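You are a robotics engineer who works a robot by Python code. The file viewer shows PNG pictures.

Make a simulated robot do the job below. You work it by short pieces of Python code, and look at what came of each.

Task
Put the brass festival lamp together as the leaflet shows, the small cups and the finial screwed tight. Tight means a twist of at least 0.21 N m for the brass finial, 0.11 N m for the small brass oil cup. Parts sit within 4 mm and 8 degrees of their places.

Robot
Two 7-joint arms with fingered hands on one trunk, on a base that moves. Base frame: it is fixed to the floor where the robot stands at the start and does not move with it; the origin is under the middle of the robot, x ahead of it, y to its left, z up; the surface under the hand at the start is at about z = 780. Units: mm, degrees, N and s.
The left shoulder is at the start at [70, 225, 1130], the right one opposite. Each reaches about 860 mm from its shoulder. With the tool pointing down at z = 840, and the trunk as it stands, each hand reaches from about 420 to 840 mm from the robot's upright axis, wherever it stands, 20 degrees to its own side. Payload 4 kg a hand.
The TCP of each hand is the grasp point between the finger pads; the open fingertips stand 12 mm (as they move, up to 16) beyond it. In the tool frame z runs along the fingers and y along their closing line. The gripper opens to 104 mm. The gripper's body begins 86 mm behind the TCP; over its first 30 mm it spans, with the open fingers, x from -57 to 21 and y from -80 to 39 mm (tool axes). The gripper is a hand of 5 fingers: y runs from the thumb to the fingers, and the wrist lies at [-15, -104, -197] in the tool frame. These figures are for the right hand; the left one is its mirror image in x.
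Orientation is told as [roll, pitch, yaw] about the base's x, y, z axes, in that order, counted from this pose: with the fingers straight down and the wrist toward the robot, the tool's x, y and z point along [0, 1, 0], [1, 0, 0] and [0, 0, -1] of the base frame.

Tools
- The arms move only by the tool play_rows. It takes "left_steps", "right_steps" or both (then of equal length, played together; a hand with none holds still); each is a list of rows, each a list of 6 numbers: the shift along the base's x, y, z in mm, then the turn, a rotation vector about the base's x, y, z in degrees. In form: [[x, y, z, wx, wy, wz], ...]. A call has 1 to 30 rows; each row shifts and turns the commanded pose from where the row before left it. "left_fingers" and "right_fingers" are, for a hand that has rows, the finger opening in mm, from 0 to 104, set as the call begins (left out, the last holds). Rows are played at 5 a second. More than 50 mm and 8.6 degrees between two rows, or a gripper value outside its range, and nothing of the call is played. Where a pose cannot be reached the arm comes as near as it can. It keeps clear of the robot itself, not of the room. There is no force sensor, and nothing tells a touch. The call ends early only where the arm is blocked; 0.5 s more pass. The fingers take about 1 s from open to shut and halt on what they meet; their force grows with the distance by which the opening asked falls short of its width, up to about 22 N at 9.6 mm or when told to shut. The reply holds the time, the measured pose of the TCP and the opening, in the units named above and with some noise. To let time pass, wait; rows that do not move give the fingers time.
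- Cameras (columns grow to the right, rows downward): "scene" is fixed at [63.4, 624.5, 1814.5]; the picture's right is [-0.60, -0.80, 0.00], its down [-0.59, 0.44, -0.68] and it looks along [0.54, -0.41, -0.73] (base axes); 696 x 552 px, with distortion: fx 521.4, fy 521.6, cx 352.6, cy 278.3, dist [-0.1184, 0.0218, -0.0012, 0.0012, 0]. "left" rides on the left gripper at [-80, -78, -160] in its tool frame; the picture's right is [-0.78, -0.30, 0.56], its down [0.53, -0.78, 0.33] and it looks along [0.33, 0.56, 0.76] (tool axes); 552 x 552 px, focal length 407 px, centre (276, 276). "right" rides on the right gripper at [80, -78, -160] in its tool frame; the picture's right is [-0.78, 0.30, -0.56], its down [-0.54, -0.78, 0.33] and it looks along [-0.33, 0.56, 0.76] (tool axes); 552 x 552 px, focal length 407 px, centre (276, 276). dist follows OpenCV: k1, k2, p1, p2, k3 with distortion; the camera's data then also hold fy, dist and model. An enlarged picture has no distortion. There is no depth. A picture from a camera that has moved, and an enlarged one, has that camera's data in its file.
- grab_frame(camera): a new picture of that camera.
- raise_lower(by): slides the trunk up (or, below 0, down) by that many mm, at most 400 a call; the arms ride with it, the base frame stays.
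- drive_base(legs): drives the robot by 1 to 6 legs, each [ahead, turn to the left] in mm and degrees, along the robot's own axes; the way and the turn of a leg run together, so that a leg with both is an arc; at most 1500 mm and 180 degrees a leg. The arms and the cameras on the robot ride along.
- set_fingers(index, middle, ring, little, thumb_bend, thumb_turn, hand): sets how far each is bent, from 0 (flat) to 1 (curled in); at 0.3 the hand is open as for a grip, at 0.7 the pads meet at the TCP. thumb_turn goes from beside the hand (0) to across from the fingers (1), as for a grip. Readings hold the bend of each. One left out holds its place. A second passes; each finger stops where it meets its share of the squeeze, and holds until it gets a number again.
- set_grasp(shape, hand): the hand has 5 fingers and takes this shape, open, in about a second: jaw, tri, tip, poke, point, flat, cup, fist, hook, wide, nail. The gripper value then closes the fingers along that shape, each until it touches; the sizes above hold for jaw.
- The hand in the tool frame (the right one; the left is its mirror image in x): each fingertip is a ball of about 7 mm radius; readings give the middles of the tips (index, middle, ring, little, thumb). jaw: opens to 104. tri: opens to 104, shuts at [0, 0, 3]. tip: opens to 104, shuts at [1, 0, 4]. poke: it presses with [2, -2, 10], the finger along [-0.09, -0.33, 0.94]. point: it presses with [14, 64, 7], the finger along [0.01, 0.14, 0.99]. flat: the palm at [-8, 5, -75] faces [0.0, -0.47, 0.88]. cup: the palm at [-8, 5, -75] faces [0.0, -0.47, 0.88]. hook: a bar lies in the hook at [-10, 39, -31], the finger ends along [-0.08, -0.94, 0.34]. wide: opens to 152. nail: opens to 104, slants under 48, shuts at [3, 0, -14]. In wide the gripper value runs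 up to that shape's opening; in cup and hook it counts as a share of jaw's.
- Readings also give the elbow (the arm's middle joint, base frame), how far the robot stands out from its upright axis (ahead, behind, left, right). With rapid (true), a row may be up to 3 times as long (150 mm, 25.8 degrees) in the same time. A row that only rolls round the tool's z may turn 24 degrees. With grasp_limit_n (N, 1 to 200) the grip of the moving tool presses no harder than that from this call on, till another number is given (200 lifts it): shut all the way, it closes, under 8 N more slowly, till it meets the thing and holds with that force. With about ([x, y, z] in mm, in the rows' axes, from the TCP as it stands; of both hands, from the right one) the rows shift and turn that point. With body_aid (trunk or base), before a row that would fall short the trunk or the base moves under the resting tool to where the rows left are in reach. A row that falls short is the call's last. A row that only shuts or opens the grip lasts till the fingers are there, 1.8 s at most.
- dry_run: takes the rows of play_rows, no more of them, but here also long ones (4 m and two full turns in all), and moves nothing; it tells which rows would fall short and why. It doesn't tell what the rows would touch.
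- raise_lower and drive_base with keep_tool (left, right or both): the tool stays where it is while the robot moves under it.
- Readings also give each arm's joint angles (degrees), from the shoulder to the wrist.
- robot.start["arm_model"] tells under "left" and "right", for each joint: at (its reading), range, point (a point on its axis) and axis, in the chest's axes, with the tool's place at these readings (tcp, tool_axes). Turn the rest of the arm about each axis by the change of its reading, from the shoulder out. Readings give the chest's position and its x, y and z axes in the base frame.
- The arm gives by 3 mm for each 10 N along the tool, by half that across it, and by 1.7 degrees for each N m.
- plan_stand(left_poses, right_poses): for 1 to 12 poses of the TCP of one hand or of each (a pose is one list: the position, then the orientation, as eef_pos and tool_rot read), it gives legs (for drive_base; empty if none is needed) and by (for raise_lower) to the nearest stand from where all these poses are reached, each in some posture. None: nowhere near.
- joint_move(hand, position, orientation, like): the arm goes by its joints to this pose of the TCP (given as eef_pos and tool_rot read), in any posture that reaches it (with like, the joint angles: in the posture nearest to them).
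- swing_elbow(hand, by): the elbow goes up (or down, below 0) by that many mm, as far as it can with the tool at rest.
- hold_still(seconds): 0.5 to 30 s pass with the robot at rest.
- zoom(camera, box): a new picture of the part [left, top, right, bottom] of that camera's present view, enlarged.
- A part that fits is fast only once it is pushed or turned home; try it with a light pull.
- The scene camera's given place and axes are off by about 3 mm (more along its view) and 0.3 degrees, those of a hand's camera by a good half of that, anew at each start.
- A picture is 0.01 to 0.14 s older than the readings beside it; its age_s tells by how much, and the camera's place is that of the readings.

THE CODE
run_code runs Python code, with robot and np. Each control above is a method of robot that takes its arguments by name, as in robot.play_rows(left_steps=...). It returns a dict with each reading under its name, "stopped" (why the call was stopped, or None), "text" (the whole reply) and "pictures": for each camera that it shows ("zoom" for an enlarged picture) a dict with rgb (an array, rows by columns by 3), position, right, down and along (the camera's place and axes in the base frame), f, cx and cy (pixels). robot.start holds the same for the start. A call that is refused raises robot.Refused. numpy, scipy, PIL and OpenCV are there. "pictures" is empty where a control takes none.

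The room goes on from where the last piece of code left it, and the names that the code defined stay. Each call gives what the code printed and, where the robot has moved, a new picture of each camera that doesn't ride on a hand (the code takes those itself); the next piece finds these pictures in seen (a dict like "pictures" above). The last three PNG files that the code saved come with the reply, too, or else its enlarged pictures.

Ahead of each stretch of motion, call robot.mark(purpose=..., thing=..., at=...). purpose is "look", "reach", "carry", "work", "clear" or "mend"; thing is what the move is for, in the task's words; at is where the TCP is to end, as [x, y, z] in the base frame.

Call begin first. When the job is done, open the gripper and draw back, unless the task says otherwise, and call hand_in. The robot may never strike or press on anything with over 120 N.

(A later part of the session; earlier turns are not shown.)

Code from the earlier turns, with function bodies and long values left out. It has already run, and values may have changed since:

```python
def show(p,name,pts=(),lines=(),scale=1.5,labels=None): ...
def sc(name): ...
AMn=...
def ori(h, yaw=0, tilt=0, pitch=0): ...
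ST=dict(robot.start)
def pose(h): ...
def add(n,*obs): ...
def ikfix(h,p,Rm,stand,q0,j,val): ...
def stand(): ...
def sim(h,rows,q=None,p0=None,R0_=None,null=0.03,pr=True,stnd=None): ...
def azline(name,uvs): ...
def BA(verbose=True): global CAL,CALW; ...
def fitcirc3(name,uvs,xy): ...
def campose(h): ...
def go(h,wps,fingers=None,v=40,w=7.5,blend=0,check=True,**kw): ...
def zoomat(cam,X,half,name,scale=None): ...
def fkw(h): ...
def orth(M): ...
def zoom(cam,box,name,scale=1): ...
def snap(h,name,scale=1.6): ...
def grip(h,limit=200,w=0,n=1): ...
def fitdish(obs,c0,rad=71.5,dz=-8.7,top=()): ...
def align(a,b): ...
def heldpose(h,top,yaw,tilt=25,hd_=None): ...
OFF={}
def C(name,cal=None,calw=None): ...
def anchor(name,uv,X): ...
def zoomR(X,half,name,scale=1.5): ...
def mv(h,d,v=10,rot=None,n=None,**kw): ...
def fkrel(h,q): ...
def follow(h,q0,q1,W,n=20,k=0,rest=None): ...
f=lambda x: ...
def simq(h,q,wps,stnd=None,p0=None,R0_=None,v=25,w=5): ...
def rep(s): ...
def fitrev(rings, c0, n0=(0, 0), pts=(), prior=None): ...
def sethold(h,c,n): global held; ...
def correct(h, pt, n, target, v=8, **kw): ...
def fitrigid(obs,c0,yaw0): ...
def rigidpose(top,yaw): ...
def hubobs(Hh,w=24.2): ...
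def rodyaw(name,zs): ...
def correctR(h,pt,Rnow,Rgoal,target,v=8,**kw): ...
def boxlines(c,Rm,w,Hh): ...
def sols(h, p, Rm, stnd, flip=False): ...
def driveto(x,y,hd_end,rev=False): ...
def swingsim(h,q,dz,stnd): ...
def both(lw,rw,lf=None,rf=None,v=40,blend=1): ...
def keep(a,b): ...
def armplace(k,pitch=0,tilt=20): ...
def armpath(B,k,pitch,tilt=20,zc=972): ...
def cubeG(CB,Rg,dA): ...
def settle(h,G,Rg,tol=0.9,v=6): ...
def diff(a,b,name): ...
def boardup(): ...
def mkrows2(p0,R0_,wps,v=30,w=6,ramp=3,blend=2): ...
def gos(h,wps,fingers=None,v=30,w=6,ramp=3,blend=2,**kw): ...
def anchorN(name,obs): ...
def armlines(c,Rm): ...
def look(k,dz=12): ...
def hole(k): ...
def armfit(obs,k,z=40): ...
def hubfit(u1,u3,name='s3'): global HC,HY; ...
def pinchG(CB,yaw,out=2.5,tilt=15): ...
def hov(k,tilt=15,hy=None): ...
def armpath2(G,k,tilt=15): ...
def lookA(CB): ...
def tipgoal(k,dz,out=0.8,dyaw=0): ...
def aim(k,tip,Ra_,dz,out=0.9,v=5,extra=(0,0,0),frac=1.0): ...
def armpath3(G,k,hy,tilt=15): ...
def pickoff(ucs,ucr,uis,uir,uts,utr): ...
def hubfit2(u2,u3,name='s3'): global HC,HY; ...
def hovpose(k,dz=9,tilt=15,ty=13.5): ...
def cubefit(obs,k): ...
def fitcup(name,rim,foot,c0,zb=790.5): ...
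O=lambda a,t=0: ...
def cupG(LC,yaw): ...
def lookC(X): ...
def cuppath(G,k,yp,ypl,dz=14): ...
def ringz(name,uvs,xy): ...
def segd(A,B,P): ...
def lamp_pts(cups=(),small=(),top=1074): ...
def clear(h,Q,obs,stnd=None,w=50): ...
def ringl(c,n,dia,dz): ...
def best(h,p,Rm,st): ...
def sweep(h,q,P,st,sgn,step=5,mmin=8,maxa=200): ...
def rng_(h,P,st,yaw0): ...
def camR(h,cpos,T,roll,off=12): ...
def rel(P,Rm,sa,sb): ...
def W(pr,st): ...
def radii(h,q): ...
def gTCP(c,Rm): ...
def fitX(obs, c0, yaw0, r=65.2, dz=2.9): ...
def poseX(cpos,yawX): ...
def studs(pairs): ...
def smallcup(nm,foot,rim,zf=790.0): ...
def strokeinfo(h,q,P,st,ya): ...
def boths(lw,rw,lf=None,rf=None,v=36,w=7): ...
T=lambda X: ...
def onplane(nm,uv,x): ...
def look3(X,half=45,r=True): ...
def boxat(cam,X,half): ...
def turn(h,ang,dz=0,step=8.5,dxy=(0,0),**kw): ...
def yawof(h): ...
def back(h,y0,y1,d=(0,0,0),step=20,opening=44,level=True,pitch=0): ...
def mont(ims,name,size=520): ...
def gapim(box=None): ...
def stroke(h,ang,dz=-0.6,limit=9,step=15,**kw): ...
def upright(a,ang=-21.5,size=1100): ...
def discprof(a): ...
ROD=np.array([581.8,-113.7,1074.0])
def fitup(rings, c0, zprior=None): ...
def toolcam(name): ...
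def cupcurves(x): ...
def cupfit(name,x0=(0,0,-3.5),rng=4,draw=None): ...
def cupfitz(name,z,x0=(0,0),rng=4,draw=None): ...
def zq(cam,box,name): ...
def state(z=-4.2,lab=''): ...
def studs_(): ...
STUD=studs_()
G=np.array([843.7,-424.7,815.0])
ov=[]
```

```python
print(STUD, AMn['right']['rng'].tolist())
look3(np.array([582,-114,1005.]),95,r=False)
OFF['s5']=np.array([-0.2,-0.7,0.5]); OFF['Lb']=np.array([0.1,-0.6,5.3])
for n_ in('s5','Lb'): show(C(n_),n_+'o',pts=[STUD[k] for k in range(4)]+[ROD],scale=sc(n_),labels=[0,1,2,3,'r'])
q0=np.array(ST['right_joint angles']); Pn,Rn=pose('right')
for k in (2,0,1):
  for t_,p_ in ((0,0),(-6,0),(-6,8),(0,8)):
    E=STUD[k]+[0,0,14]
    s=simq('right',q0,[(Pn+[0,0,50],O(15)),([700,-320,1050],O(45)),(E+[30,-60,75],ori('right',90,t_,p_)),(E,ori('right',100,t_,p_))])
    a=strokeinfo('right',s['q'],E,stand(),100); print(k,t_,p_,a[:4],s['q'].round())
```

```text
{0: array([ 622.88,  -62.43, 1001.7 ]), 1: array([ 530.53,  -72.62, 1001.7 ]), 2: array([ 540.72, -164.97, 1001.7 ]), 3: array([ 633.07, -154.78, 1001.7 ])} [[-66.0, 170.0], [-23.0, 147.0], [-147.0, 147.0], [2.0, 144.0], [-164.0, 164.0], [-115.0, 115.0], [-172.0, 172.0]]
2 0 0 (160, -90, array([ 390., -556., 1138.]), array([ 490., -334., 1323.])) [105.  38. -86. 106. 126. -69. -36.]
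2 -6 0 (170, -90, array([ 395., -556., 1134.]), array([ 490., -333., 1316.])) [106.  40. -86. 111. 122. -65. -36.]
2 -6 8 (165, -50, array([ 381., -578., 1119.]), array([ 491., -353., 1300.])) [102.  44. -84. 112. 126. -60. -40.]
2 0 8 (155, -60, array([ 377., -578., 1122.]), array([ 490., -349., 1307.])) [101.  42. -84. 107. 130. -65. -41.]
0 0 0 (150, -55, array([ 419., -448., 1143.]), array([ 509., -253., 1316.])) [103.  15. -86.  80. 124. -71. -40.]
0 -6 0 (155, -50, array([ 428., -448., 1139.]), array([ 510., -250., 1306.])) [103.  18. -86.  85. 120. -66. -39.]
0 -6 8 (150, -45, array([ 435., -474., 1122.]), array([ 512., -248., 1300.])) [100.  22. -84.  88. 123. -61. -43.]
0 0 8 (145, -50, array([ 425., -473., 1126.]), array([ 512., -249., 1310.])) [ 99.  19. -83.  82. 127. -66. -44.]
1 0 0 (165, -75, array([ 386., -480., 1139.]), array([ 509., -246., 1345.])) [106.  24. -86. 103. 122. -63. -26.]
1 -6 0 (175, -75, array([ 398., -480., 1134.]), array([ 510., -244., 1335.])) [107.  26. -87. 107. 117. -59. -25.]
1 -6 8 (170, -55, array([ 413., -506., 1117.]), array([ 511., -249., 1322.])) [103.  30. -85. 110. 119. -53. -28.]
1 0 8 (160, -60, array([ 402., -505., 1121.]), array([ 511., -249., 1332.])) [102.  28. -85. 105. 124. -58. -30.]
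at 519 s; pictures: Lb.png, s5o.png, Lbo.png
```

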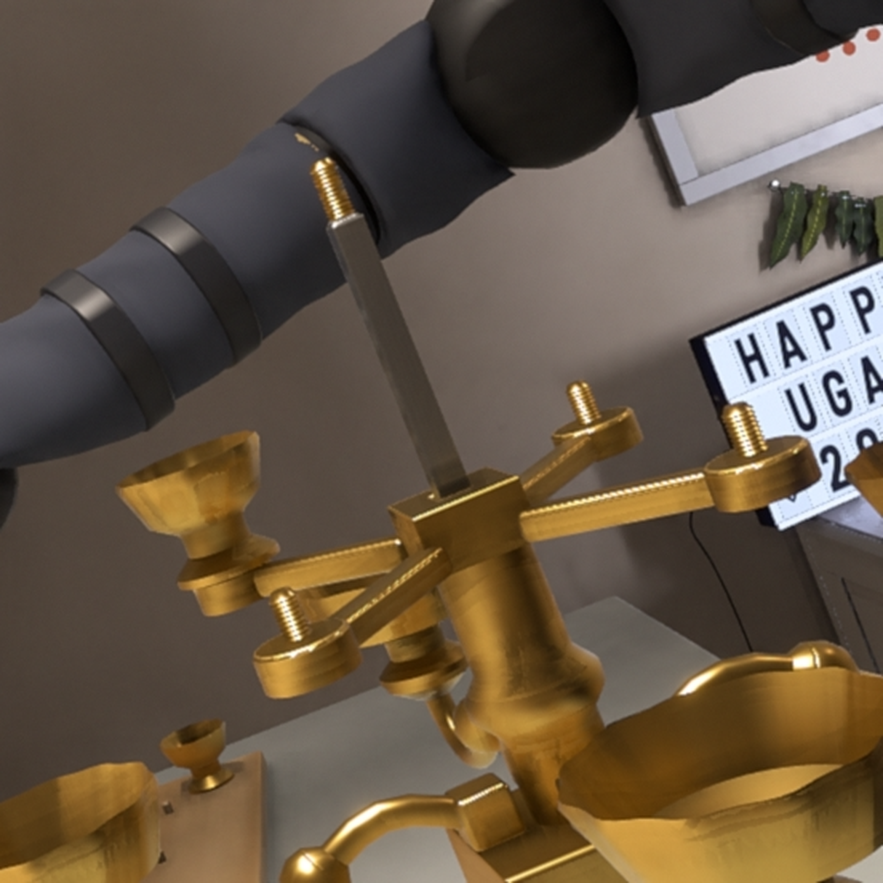

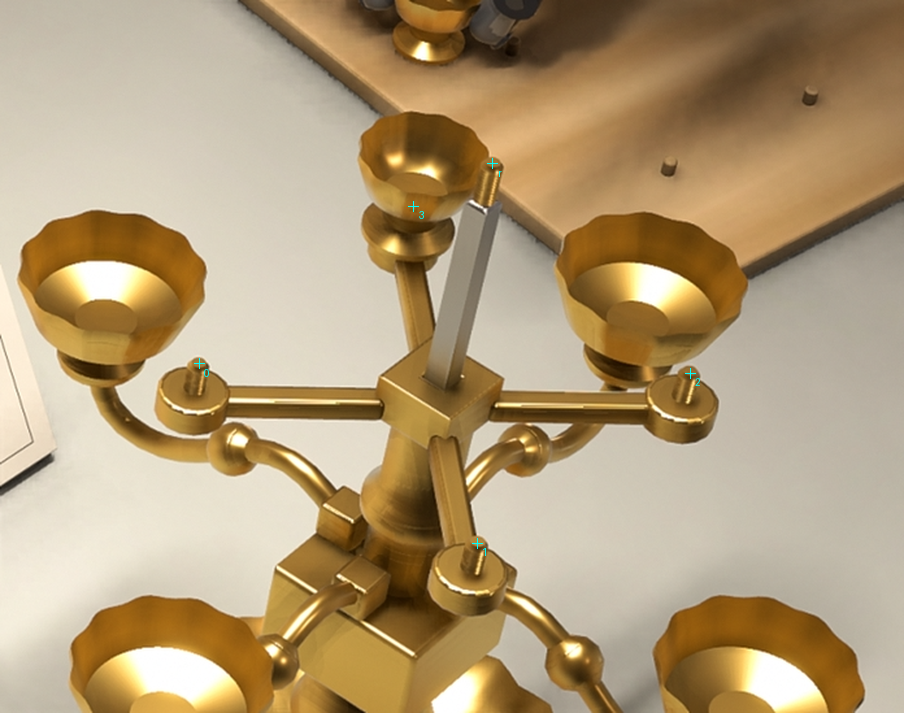

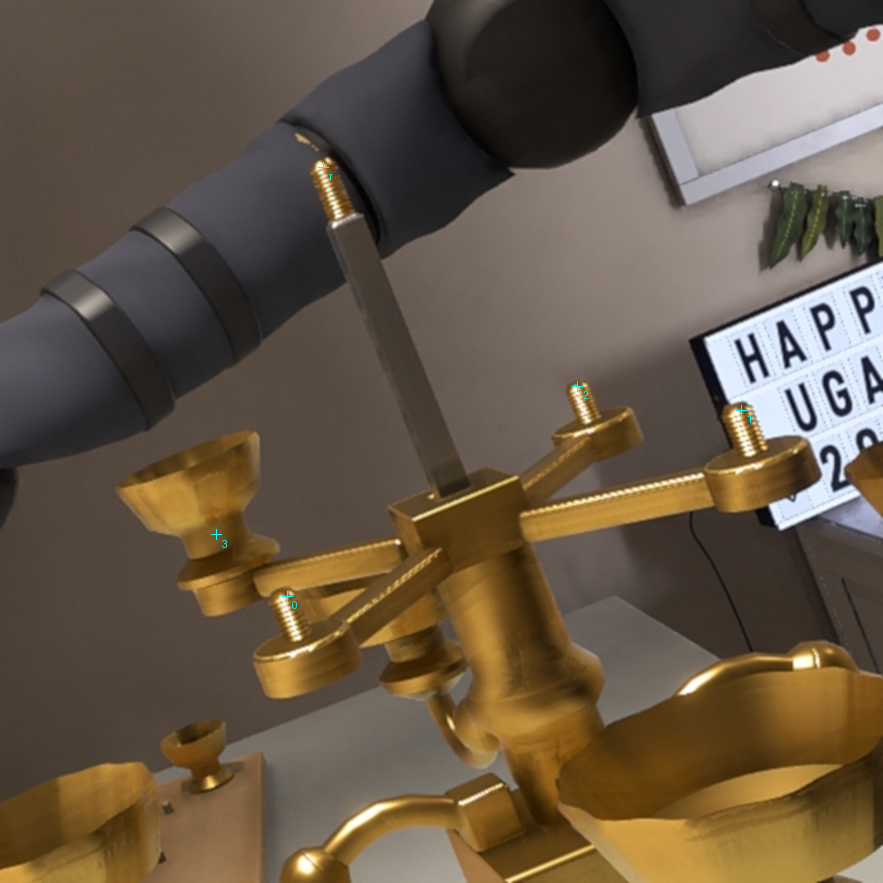

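```python
E=STUD[2]+np.array([2,-3.7,30.5])
Pn,Rn=pose('right')
w=[(Pn+[0,0,45],O(15)),([720,-335,1010],O(45)),([590,-235,1052],O(85)),(E+[2,-8,10],O(98)),(E,O(100))]
s=simq('right',ST['right_joint angles'],w); print(rep(s))
robot.mark(purpose='carry',thing='small brass oil cup',at=[float(x) for x in STUD[2]+[0,0,15]])
r=gos('right',w,v=28,ramp=4)
look3(STUD[2]+[0,0,12],38,r=False)
ov=[]; state(z=-2.5); mont(ov,'ov',600)
```

```text
q [106.  38. -85. 105. 128. -71. -36.] margins [ 61.  59.  42.  39.  36.  42. 136.] err 0 minJ6 40 el_end [ 432. -536. 1164.] ymax -533 zmin 1089
right t 524.2 [541.8, -170.0, 1031.0] [0.0, 0.0, 100.2] w 23.6 q [106.8, 38.1, -85.2, 105.1, 128.4, -70.6, -36.6] el [428.7, -539.2, 1163.8]
 cup [-1.1   0.02  2.68] 3.29 yaw 100.2 w 23.6 tips [[8.6, 18.0], [-8.7, 16.4], [0.1, -21.5]]
at 524 s; pictures: scene, s5.png, Lb.png, ov.png
```

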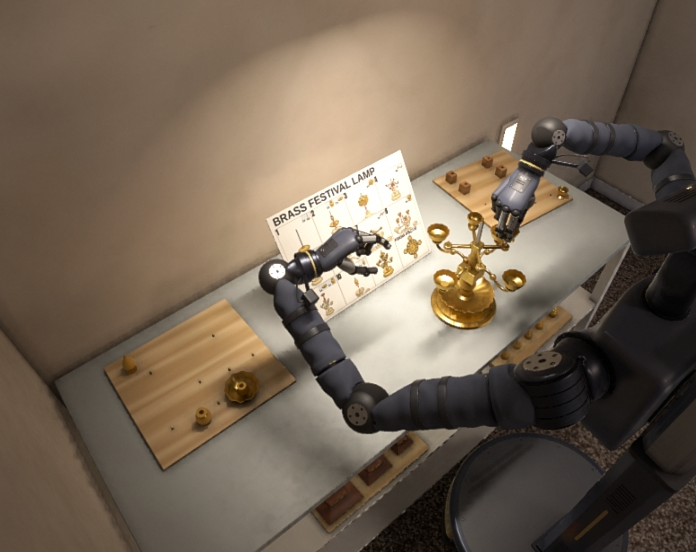

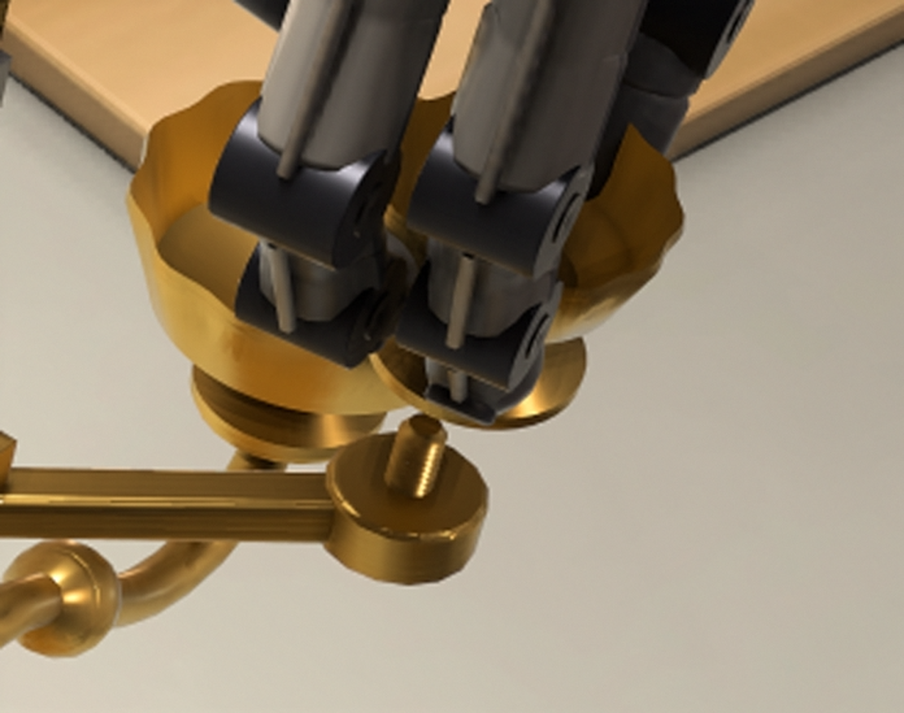

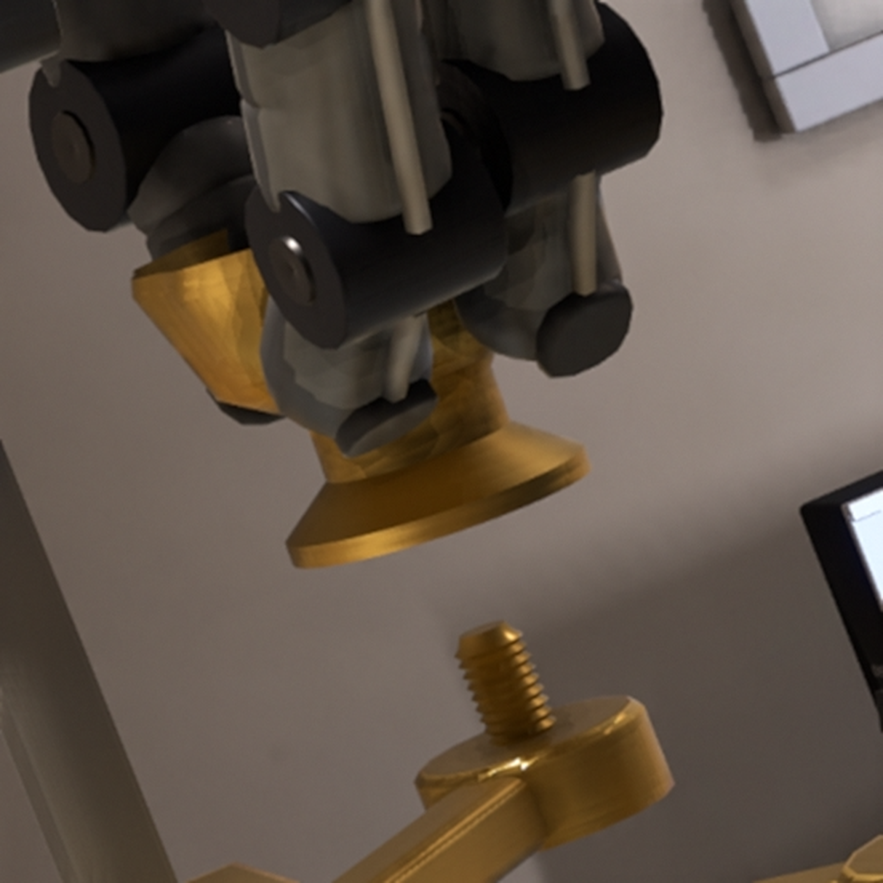

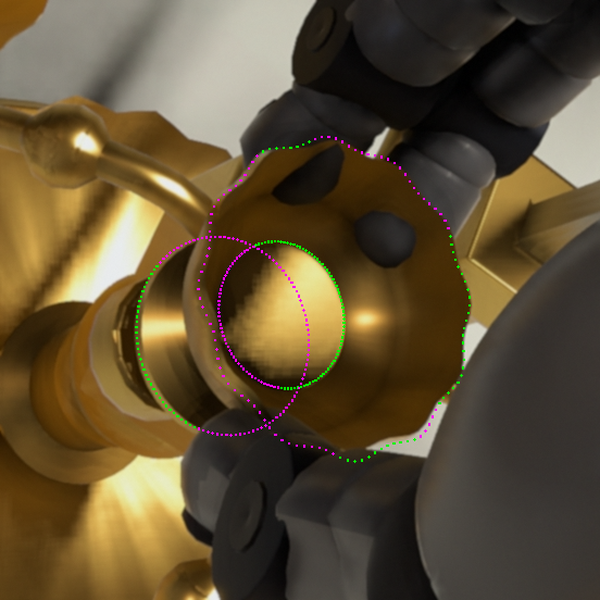

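```python
S=STUD[2]
anchorN('s5',[((423,425),S)]); anchorN('Lb',[((489,628),S)])
top,nn=fitrev([('s5',[(372,360),(585,355),(583,343)],25.8,-27.0),('s5',[(385,388),(410,408),(510,429),(545,422),(575,400)],25.8,-28.7),
 ('Lb',[(287,543),(584,447)],25.8,-27.0),('Lb',[(293,564),(310,568),(370,559),(440,539),(510,512),(565,484),(589,468)],25.8,-28.7),('Lb',[(133,272)],37.4,0)],S+[0,0,36])
print('foot',top-28.7*nn, 'minus stud',top-28.7*nn-S)
for n_ in('s5','Lb'): show(C(n_),n_+'o',pts=[S],scale=sc(n_),lines=[ringl(top,nn,25.8,-28.7),ringl(top,nn,25.8,-27),ringl(top,nn,37.4,0),ringl(S,np.array([0,0,1.]),20,-9.7),ringl(S,np.array([0,0,1.]),20,-17.7)])
```

```text
s5 off [-0.6 -0.5  0.2] spread 0.0
Lb off [ 0.3 -0.8  4.4] spread 0.0
top [ 538.8  -169.87 1040.01] axis [-0.04 -0.    1.  ] lean 2.2 res [-0.6 -0.3 -0.3 -0.3 -0.3  0.  -0.2 -0.5 -0.3  0.1 -0.3  0.1 -0.   0.   0.3  0.6  0.3  0.3]
foot [ 539.88 -169.81 1011.33] minus stud [-0.84 -4.83  9.63]
at 524 s; pictures: s5o.png, Lbo.png
```

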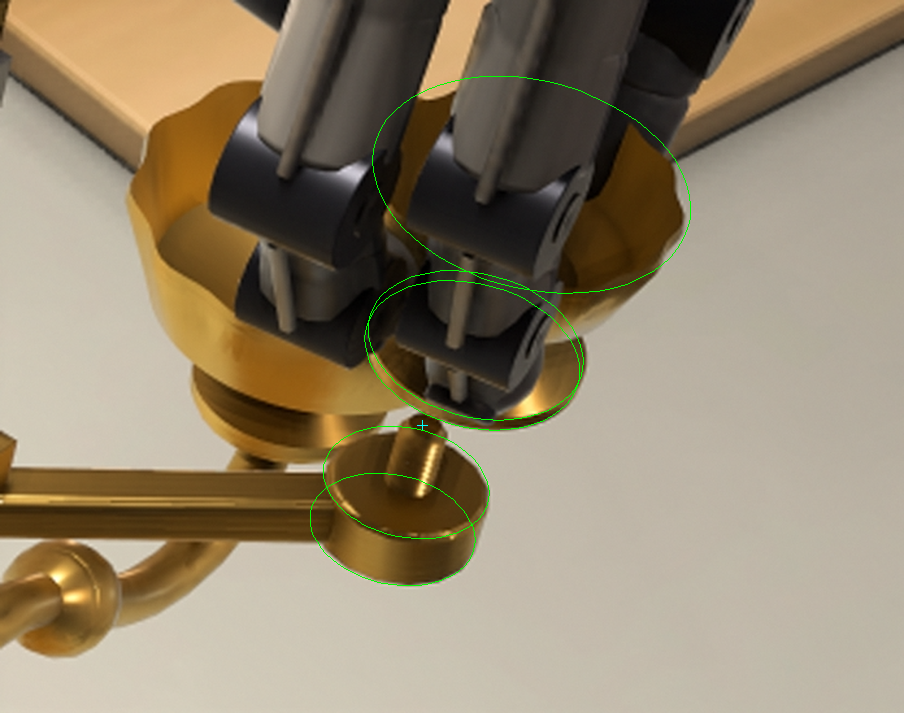

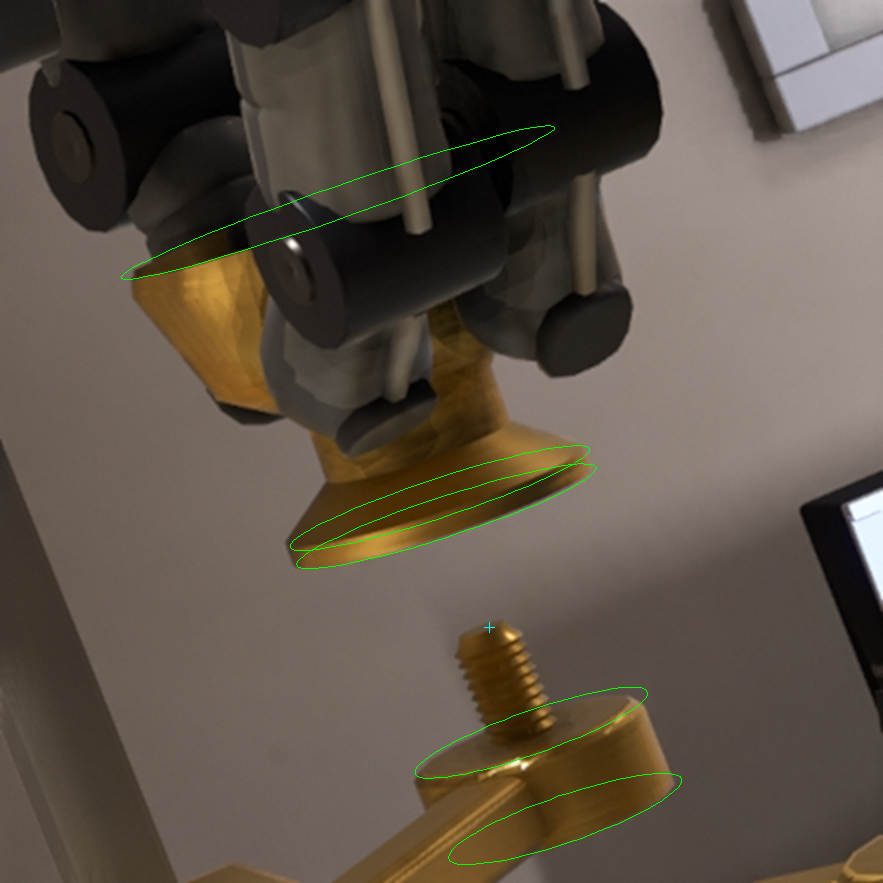

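```python
mv('right',[0.5,4.8,-8.0],v=4)
look3(STUD[2]+[0,0,12],38,r=False)
anchorN('s5',[((423,425),S)]); anchorN('Lb',[((489,628),S)])
up=np.array([0,0,1.])
for n_ in('s5','Lb'): show(C(n_),n_+'o',pts=[S],scale=sc(n_),lines=[ringl(S,up,25.6,1.6),ringl(S,up,25.6,3.3),ringl(S,up,36.6,30.3)])
```

```text
right t 525.5 [543.7, -162.5, 1024.1] [0.1, 0.0, 100.2] w 24.9 q [106.1, 37.3, -85.6, 105.2, 127.4, -69.6, -36.1] el [435.1, -533.3, 1164.0]
s5 off [-0.6 -0.5  0.2] spread 0.0
Lb off [-0.7 -0.6  4.2] spread 0.0
at 525 s; pictures: scene, Lb.png, s5o.png, Lbo.png
```

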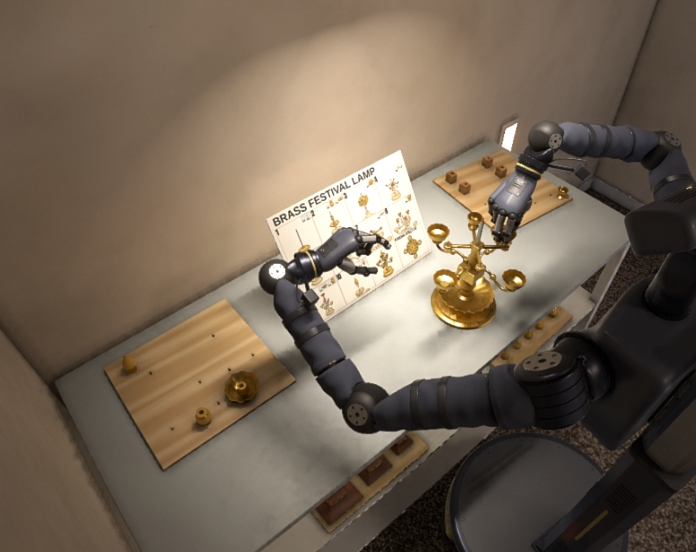

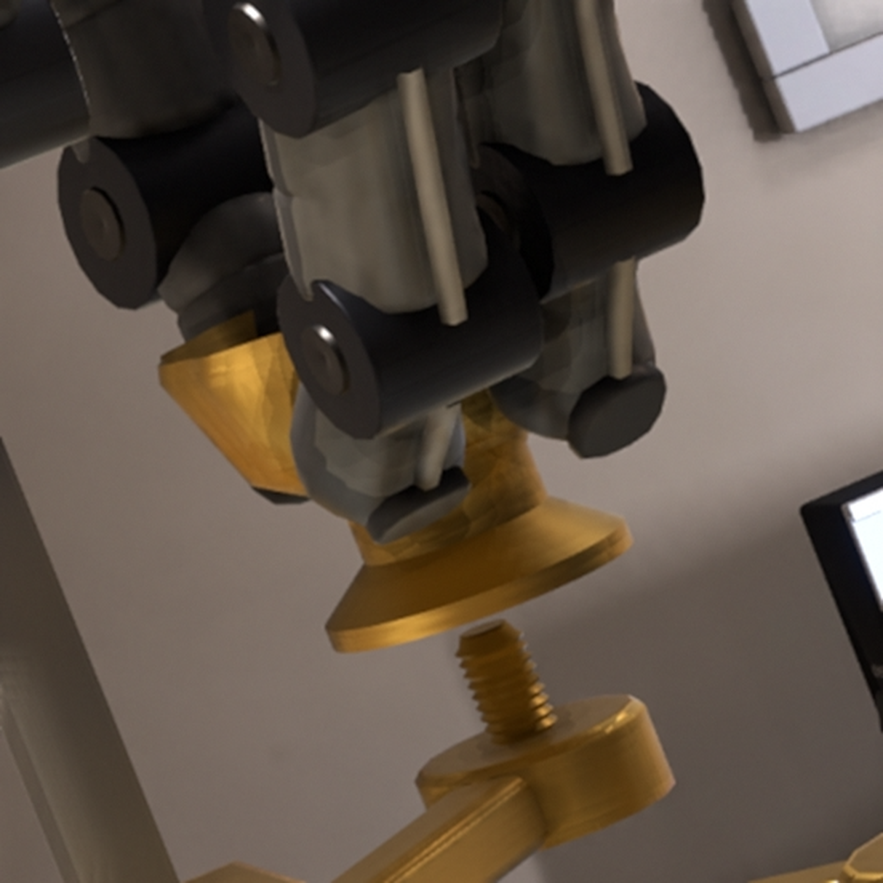

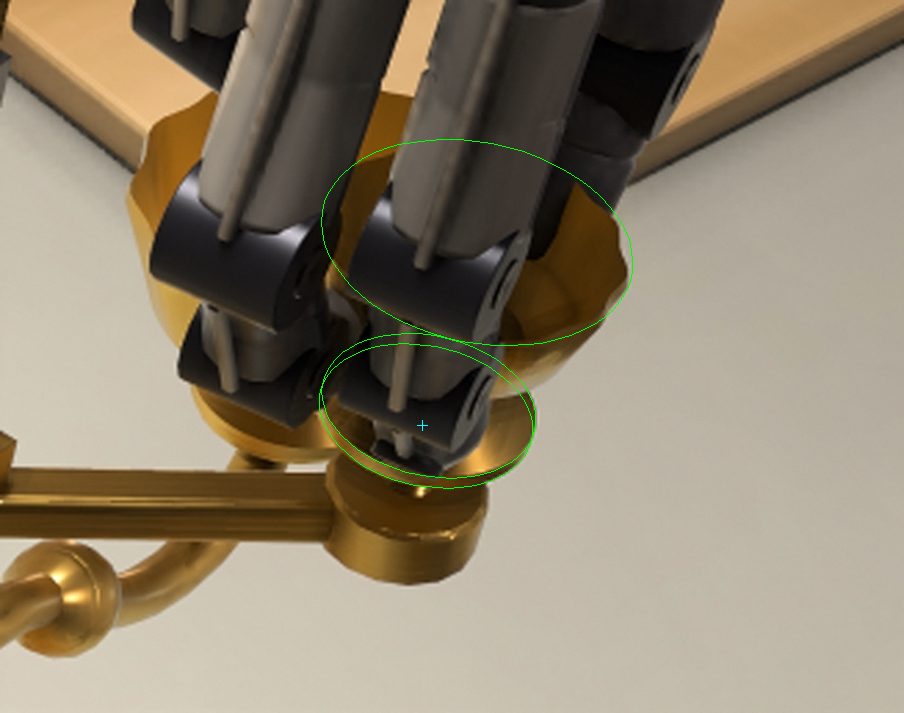

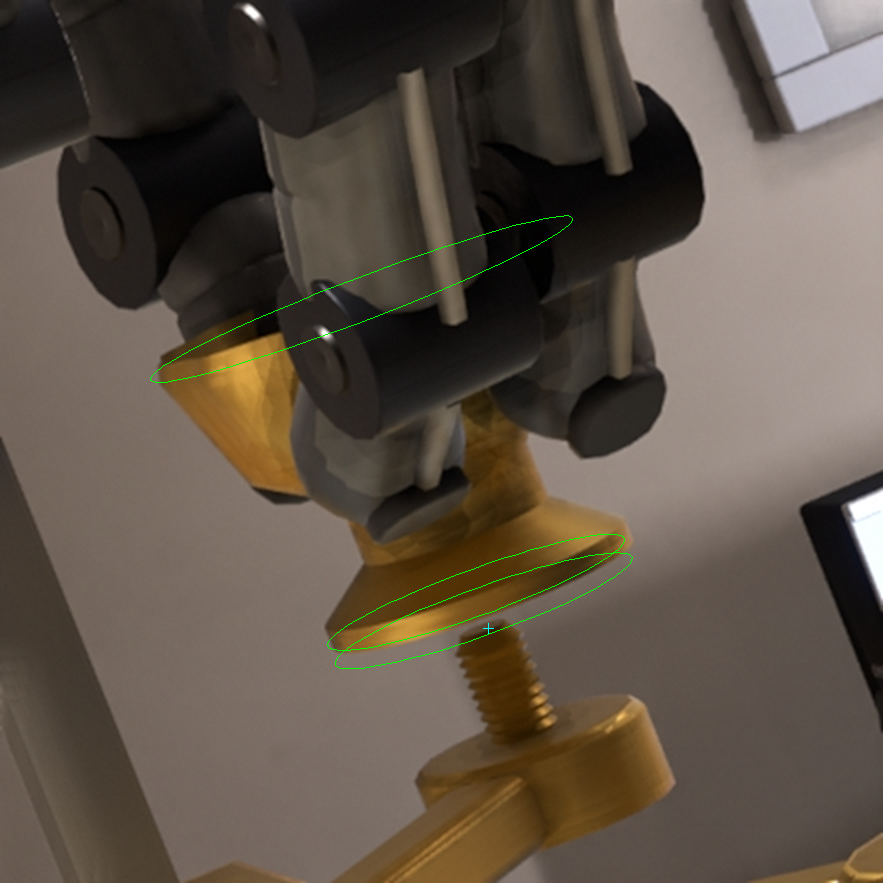

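```python
top,nn=fitrev([('s5',[(321,405),(535,415),(530,395)],25.6,-27.0),('s5',[(338,440),(365,463),(410,483),(455,488),(495,480),(522,459)],25.6,-28.7),
 ('Lb',[(326,627),(626,521)],25.6,-27.0),('Lb',[(334,648),(350,652),(410,643),(480,619),(550,590),(605,563),(632,543)],25.6,-28.7),('Lb',[(160,360)],36.6,0),('s5',[(627,265),(620,225),(605,315),(578,187)],36.6,0)],S+[0,0,32])
print('foot',top-28.7*nn, 'minus stud',top-28.7*nn-S)
```

```text
top [ 540.12 -163.15 1033.66] axis [-0.01  0.01  1.  ] lean 0.8 res [-0.1 -0.2 -0.1  0.5  0.3 -0.  -0.3 -0.5 -0.4 -0.3  0.1 -0.3 -0.2 -0.1  0.2  0.4  0.3  0.2  0.2  0.4  0.1 -0.2  1. ]
foot [ 540.27 -163.53 1004.96] minus stud [-0.45  1.45  3.26]
at 525 s; pictures: none, as the robot has not moved
```

```python
BG=boxat('left',S+[0,0,-3],22)
mv('right',[0.3,-1.3,-2.5],v=2.5)
a=gapim(); zoomat('scene',S+[0,0,12],38,'s5',1.3)
mv('right',[0,0,-5],v=2.5)
b=gapim(); ov=[]; state(z=-2.5)
mont([a,b,ov[0]],'m')
```

```text
right t 526.2 [544.3, -165.5, 1021.1] [0.0, 0.0, 100.2] w 24.9 q [105.7, 37.7, -85.6, 105.4, 127.2, -69.5, -36.4] el [432.1, -530.8, 1159.7]
right t 527.3 [543.6, -165.7, 1017.0] [0.0, 0.1, 100.2] w 24.9 q [105.2, 37.8, -85.8, 105.9, 126.6, -69.0, -36.4] el [434.3, -535.3, 1157.1]
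 cup [-1.17  0.05  2.83] 3.21 yaw 100.2 w 24.9 tips [[9.0, 16.7], [-8.7, 16.4], [0.1, -21.5]]
at 527 s; pictures: scene, s5.png, m.png
```

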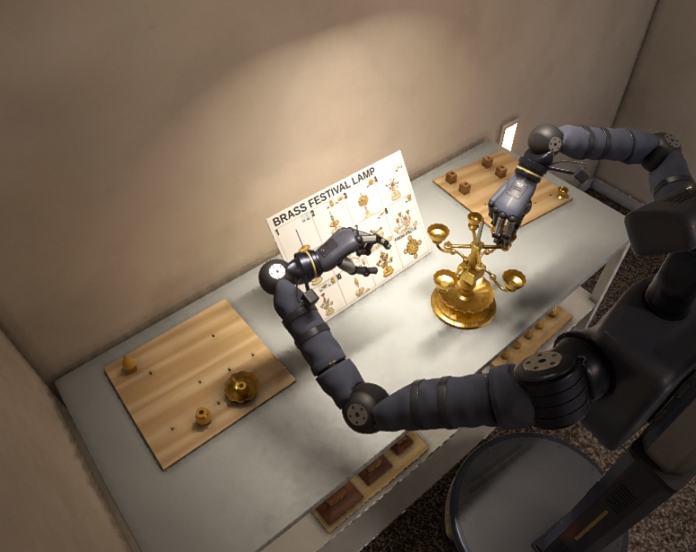

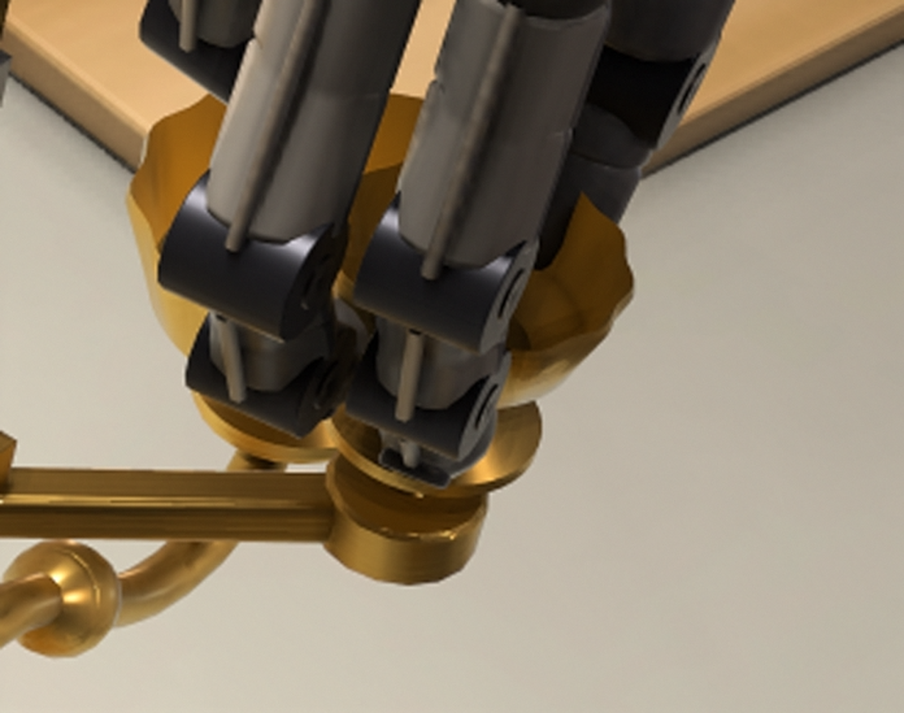

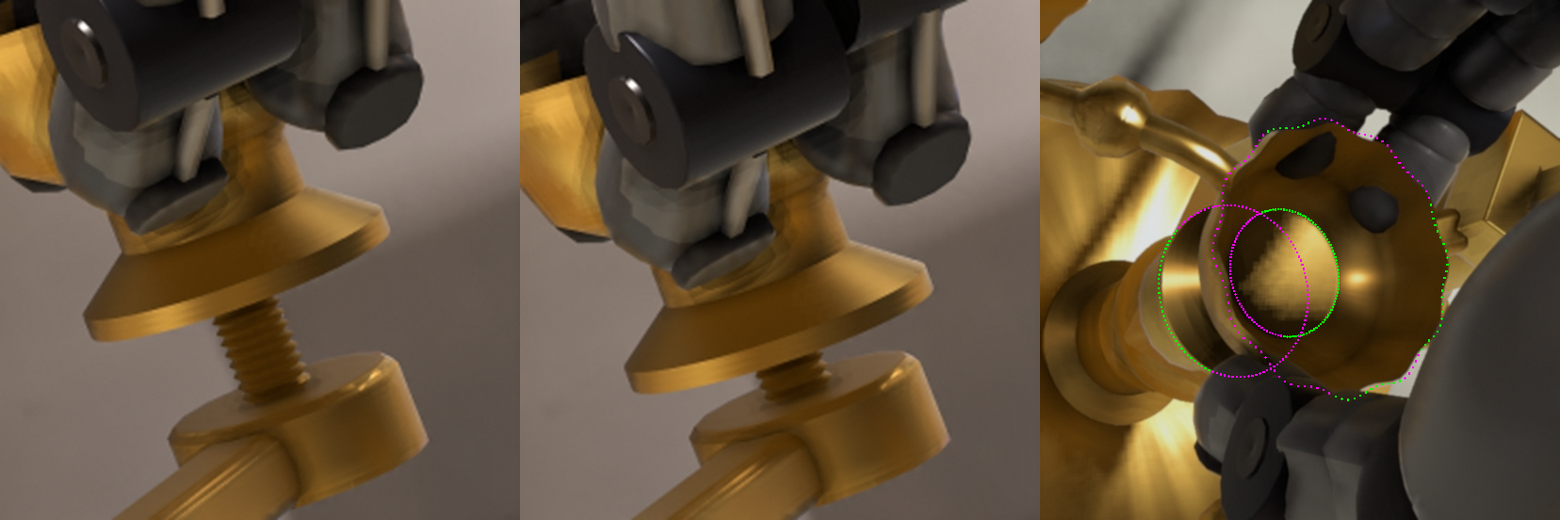

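```python
mv('right',[0,0,-3.9],v=2)
c=gapim(); ov=[]; x_=state(z=-2.5)
mont([b,c,ov[0]],'m')
```

```text
right t 528.3 [543.1, -166.3, 1013.7] [-0.1, 0.1, 100.2] w 24.5 q [104.8, 38.0, -85.9, 106.2, 126.2, -68.7, -36.5] el [435.7, -534.5, 1155.0]
 cup [-1.25  0.54  3.55] 3.27 yaw 100.2 w 24.5 tips [[9.0, 16.7], [-7.7, 16.7], [1.2, -21.8]]
at 528 s; pictures: scene, m.png
```

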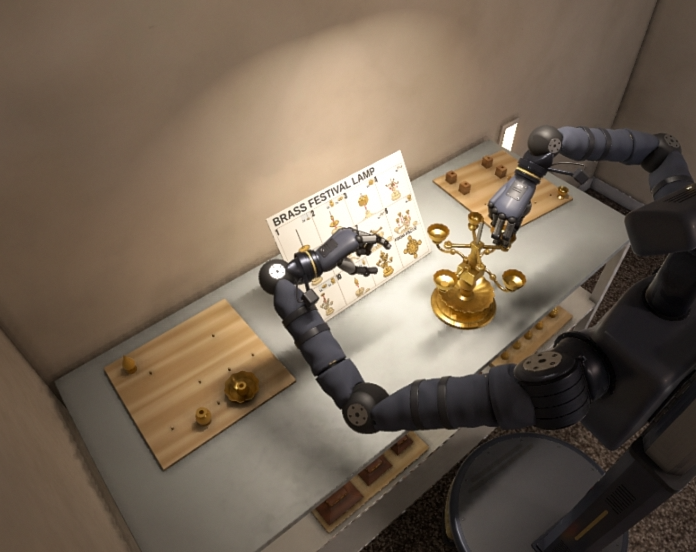

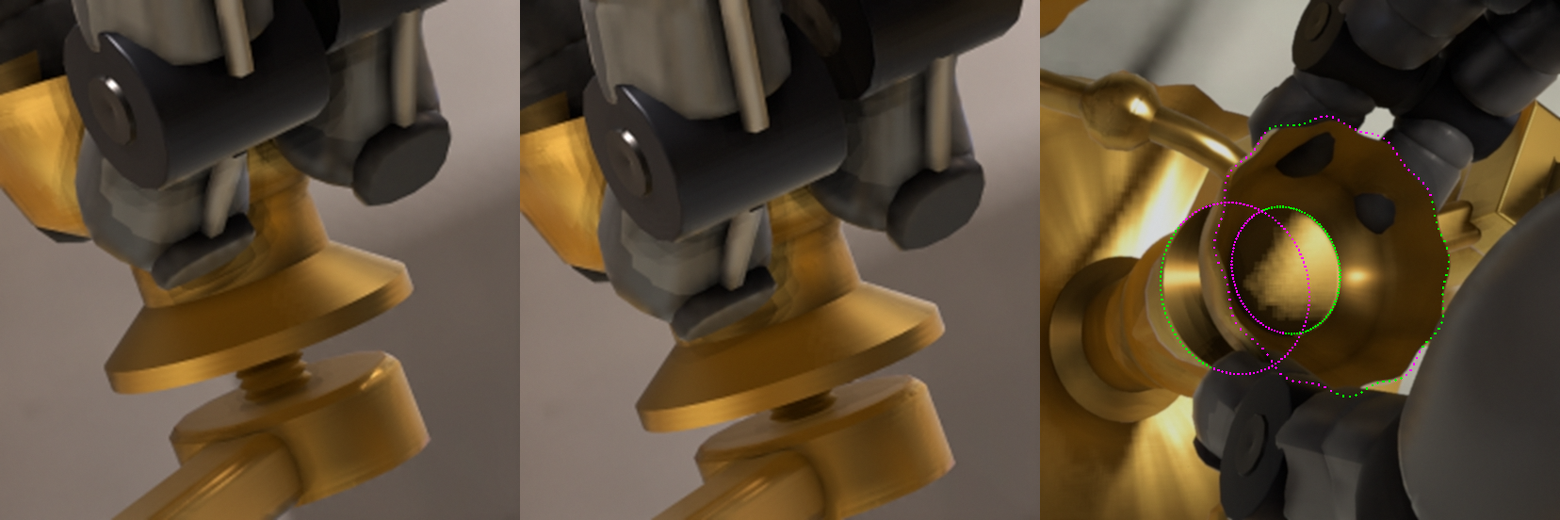

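```python
robot.mark(purpose='work',thing='small brass oil cup',at=[float(x) for x in pose('right')[0]])
tot=0; y0=yawof('right')
turn('right',-30,dz=0.3); 
ov=[]; x_=state(z=-2.5)
zoomat('left',np.array([565,-135,1045.]),55,'Lb',1.4); zoomat('scene',np.array([565,-135,1045.]),55,'s5',1.2)
mont([c,gapim(),ov[0]],'m')
```

```text
right t 529.7 [544.1, -166.4, 1014.0] [0.1, 0.1, 70.3] w 24.5 q [113.8, 42.5, -93.6, 117.5, 110.8, -56.2, 1.0] el [404.8, -554.1, 1188.6]
 cup [-1.53  0.55  2.14] 3.21 yaw 70.3 w 24.5 tips [[9.0, 16.7], [-7.7, 16.7], [0.4, -21.3]]
at 530 s; pictures: scene, Lb.png, s5.png, m.png
```

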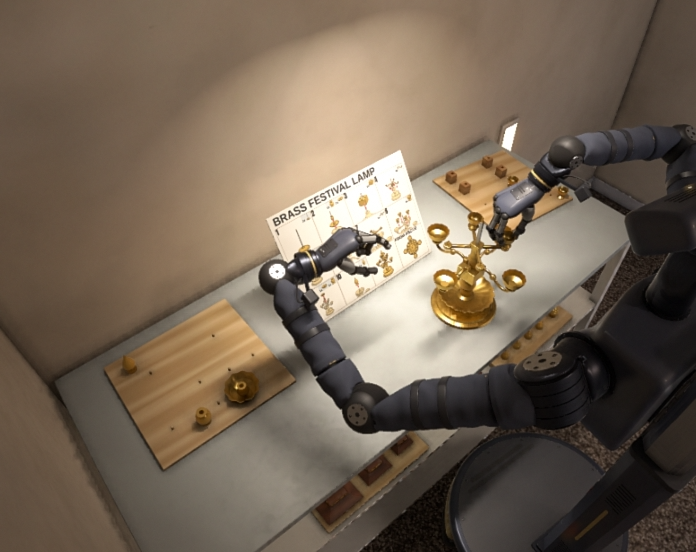

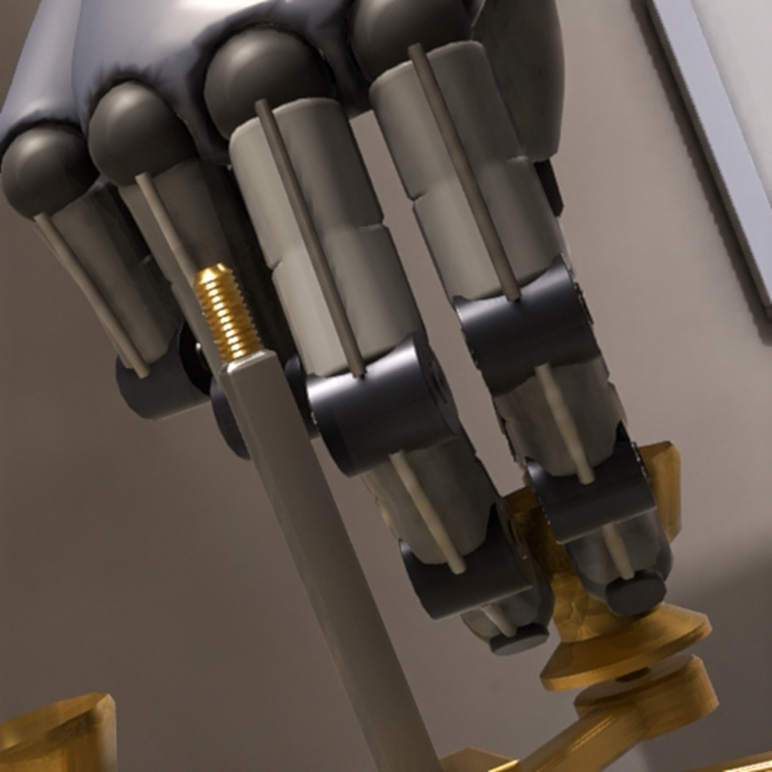

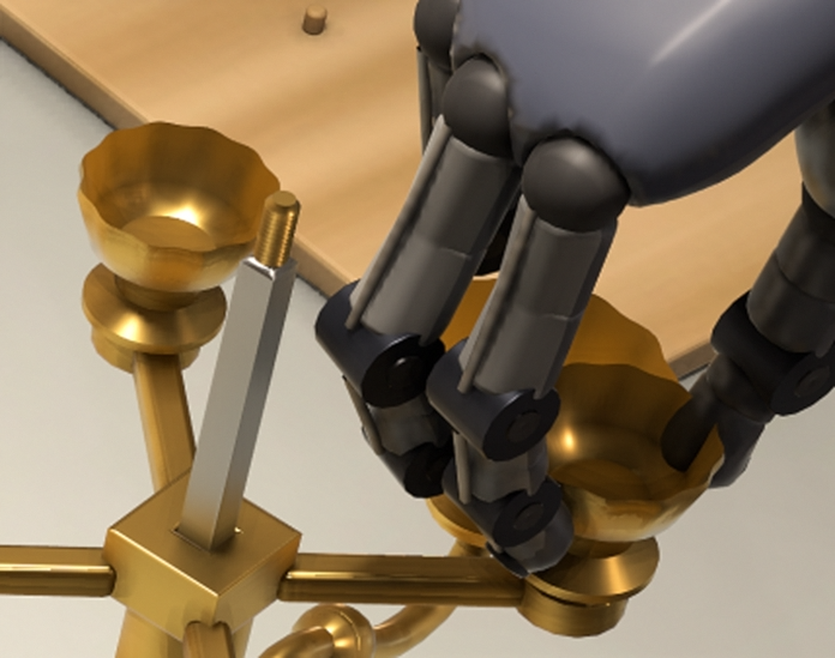

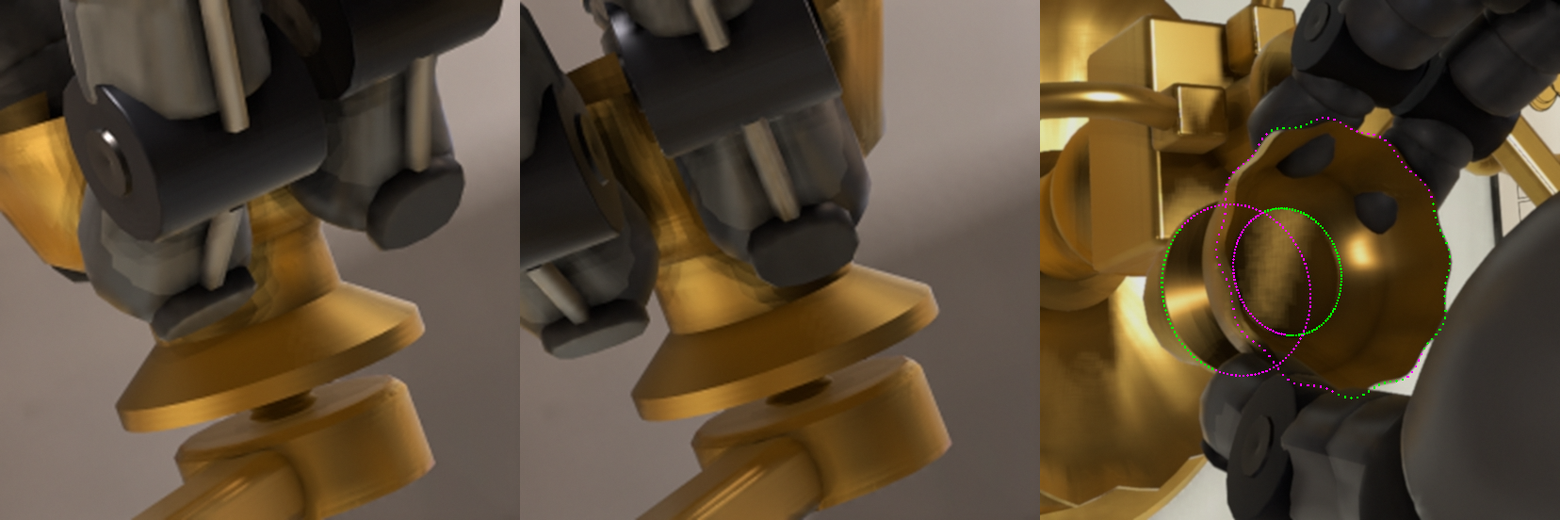

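```python
d0=gapim()
turn('right',-153,dz=-0.6); tot=y0-yawof('right'); print('tot',tot)
ov=[]; x_=state(z=-2.5)
zoomat('scene',np.array([582,-114,1005.]),95,'s5',1.3); OFF['s5']=np.array([-0.4,-0.6,0.3]); show(C('s5'),'s5',pts=[STUD[k] for k in range(4)]+[ROD],scale=1.3)
mont([d0,gapim(),ov[0]],'m')
```

```text
right t 533.9 [543.2, -166.7, 1014.4] [0.0, -0.3, -82.9] w 23.3 q [135.6, 1.9, -114.2, 99.6, 121.6, -102.2, 158.3] el [423.8, -341.6, 1316.5]
tot 183.10000000000002
 cup [-1.78  0.56  1.61] 2.27 yaw -82.9 w 23.3 tips [[9.0, 16.7], [-8.8, 17.1], [0.4, -21.3]]
at 534 s; pictures: scene, s5.png, m.png
```

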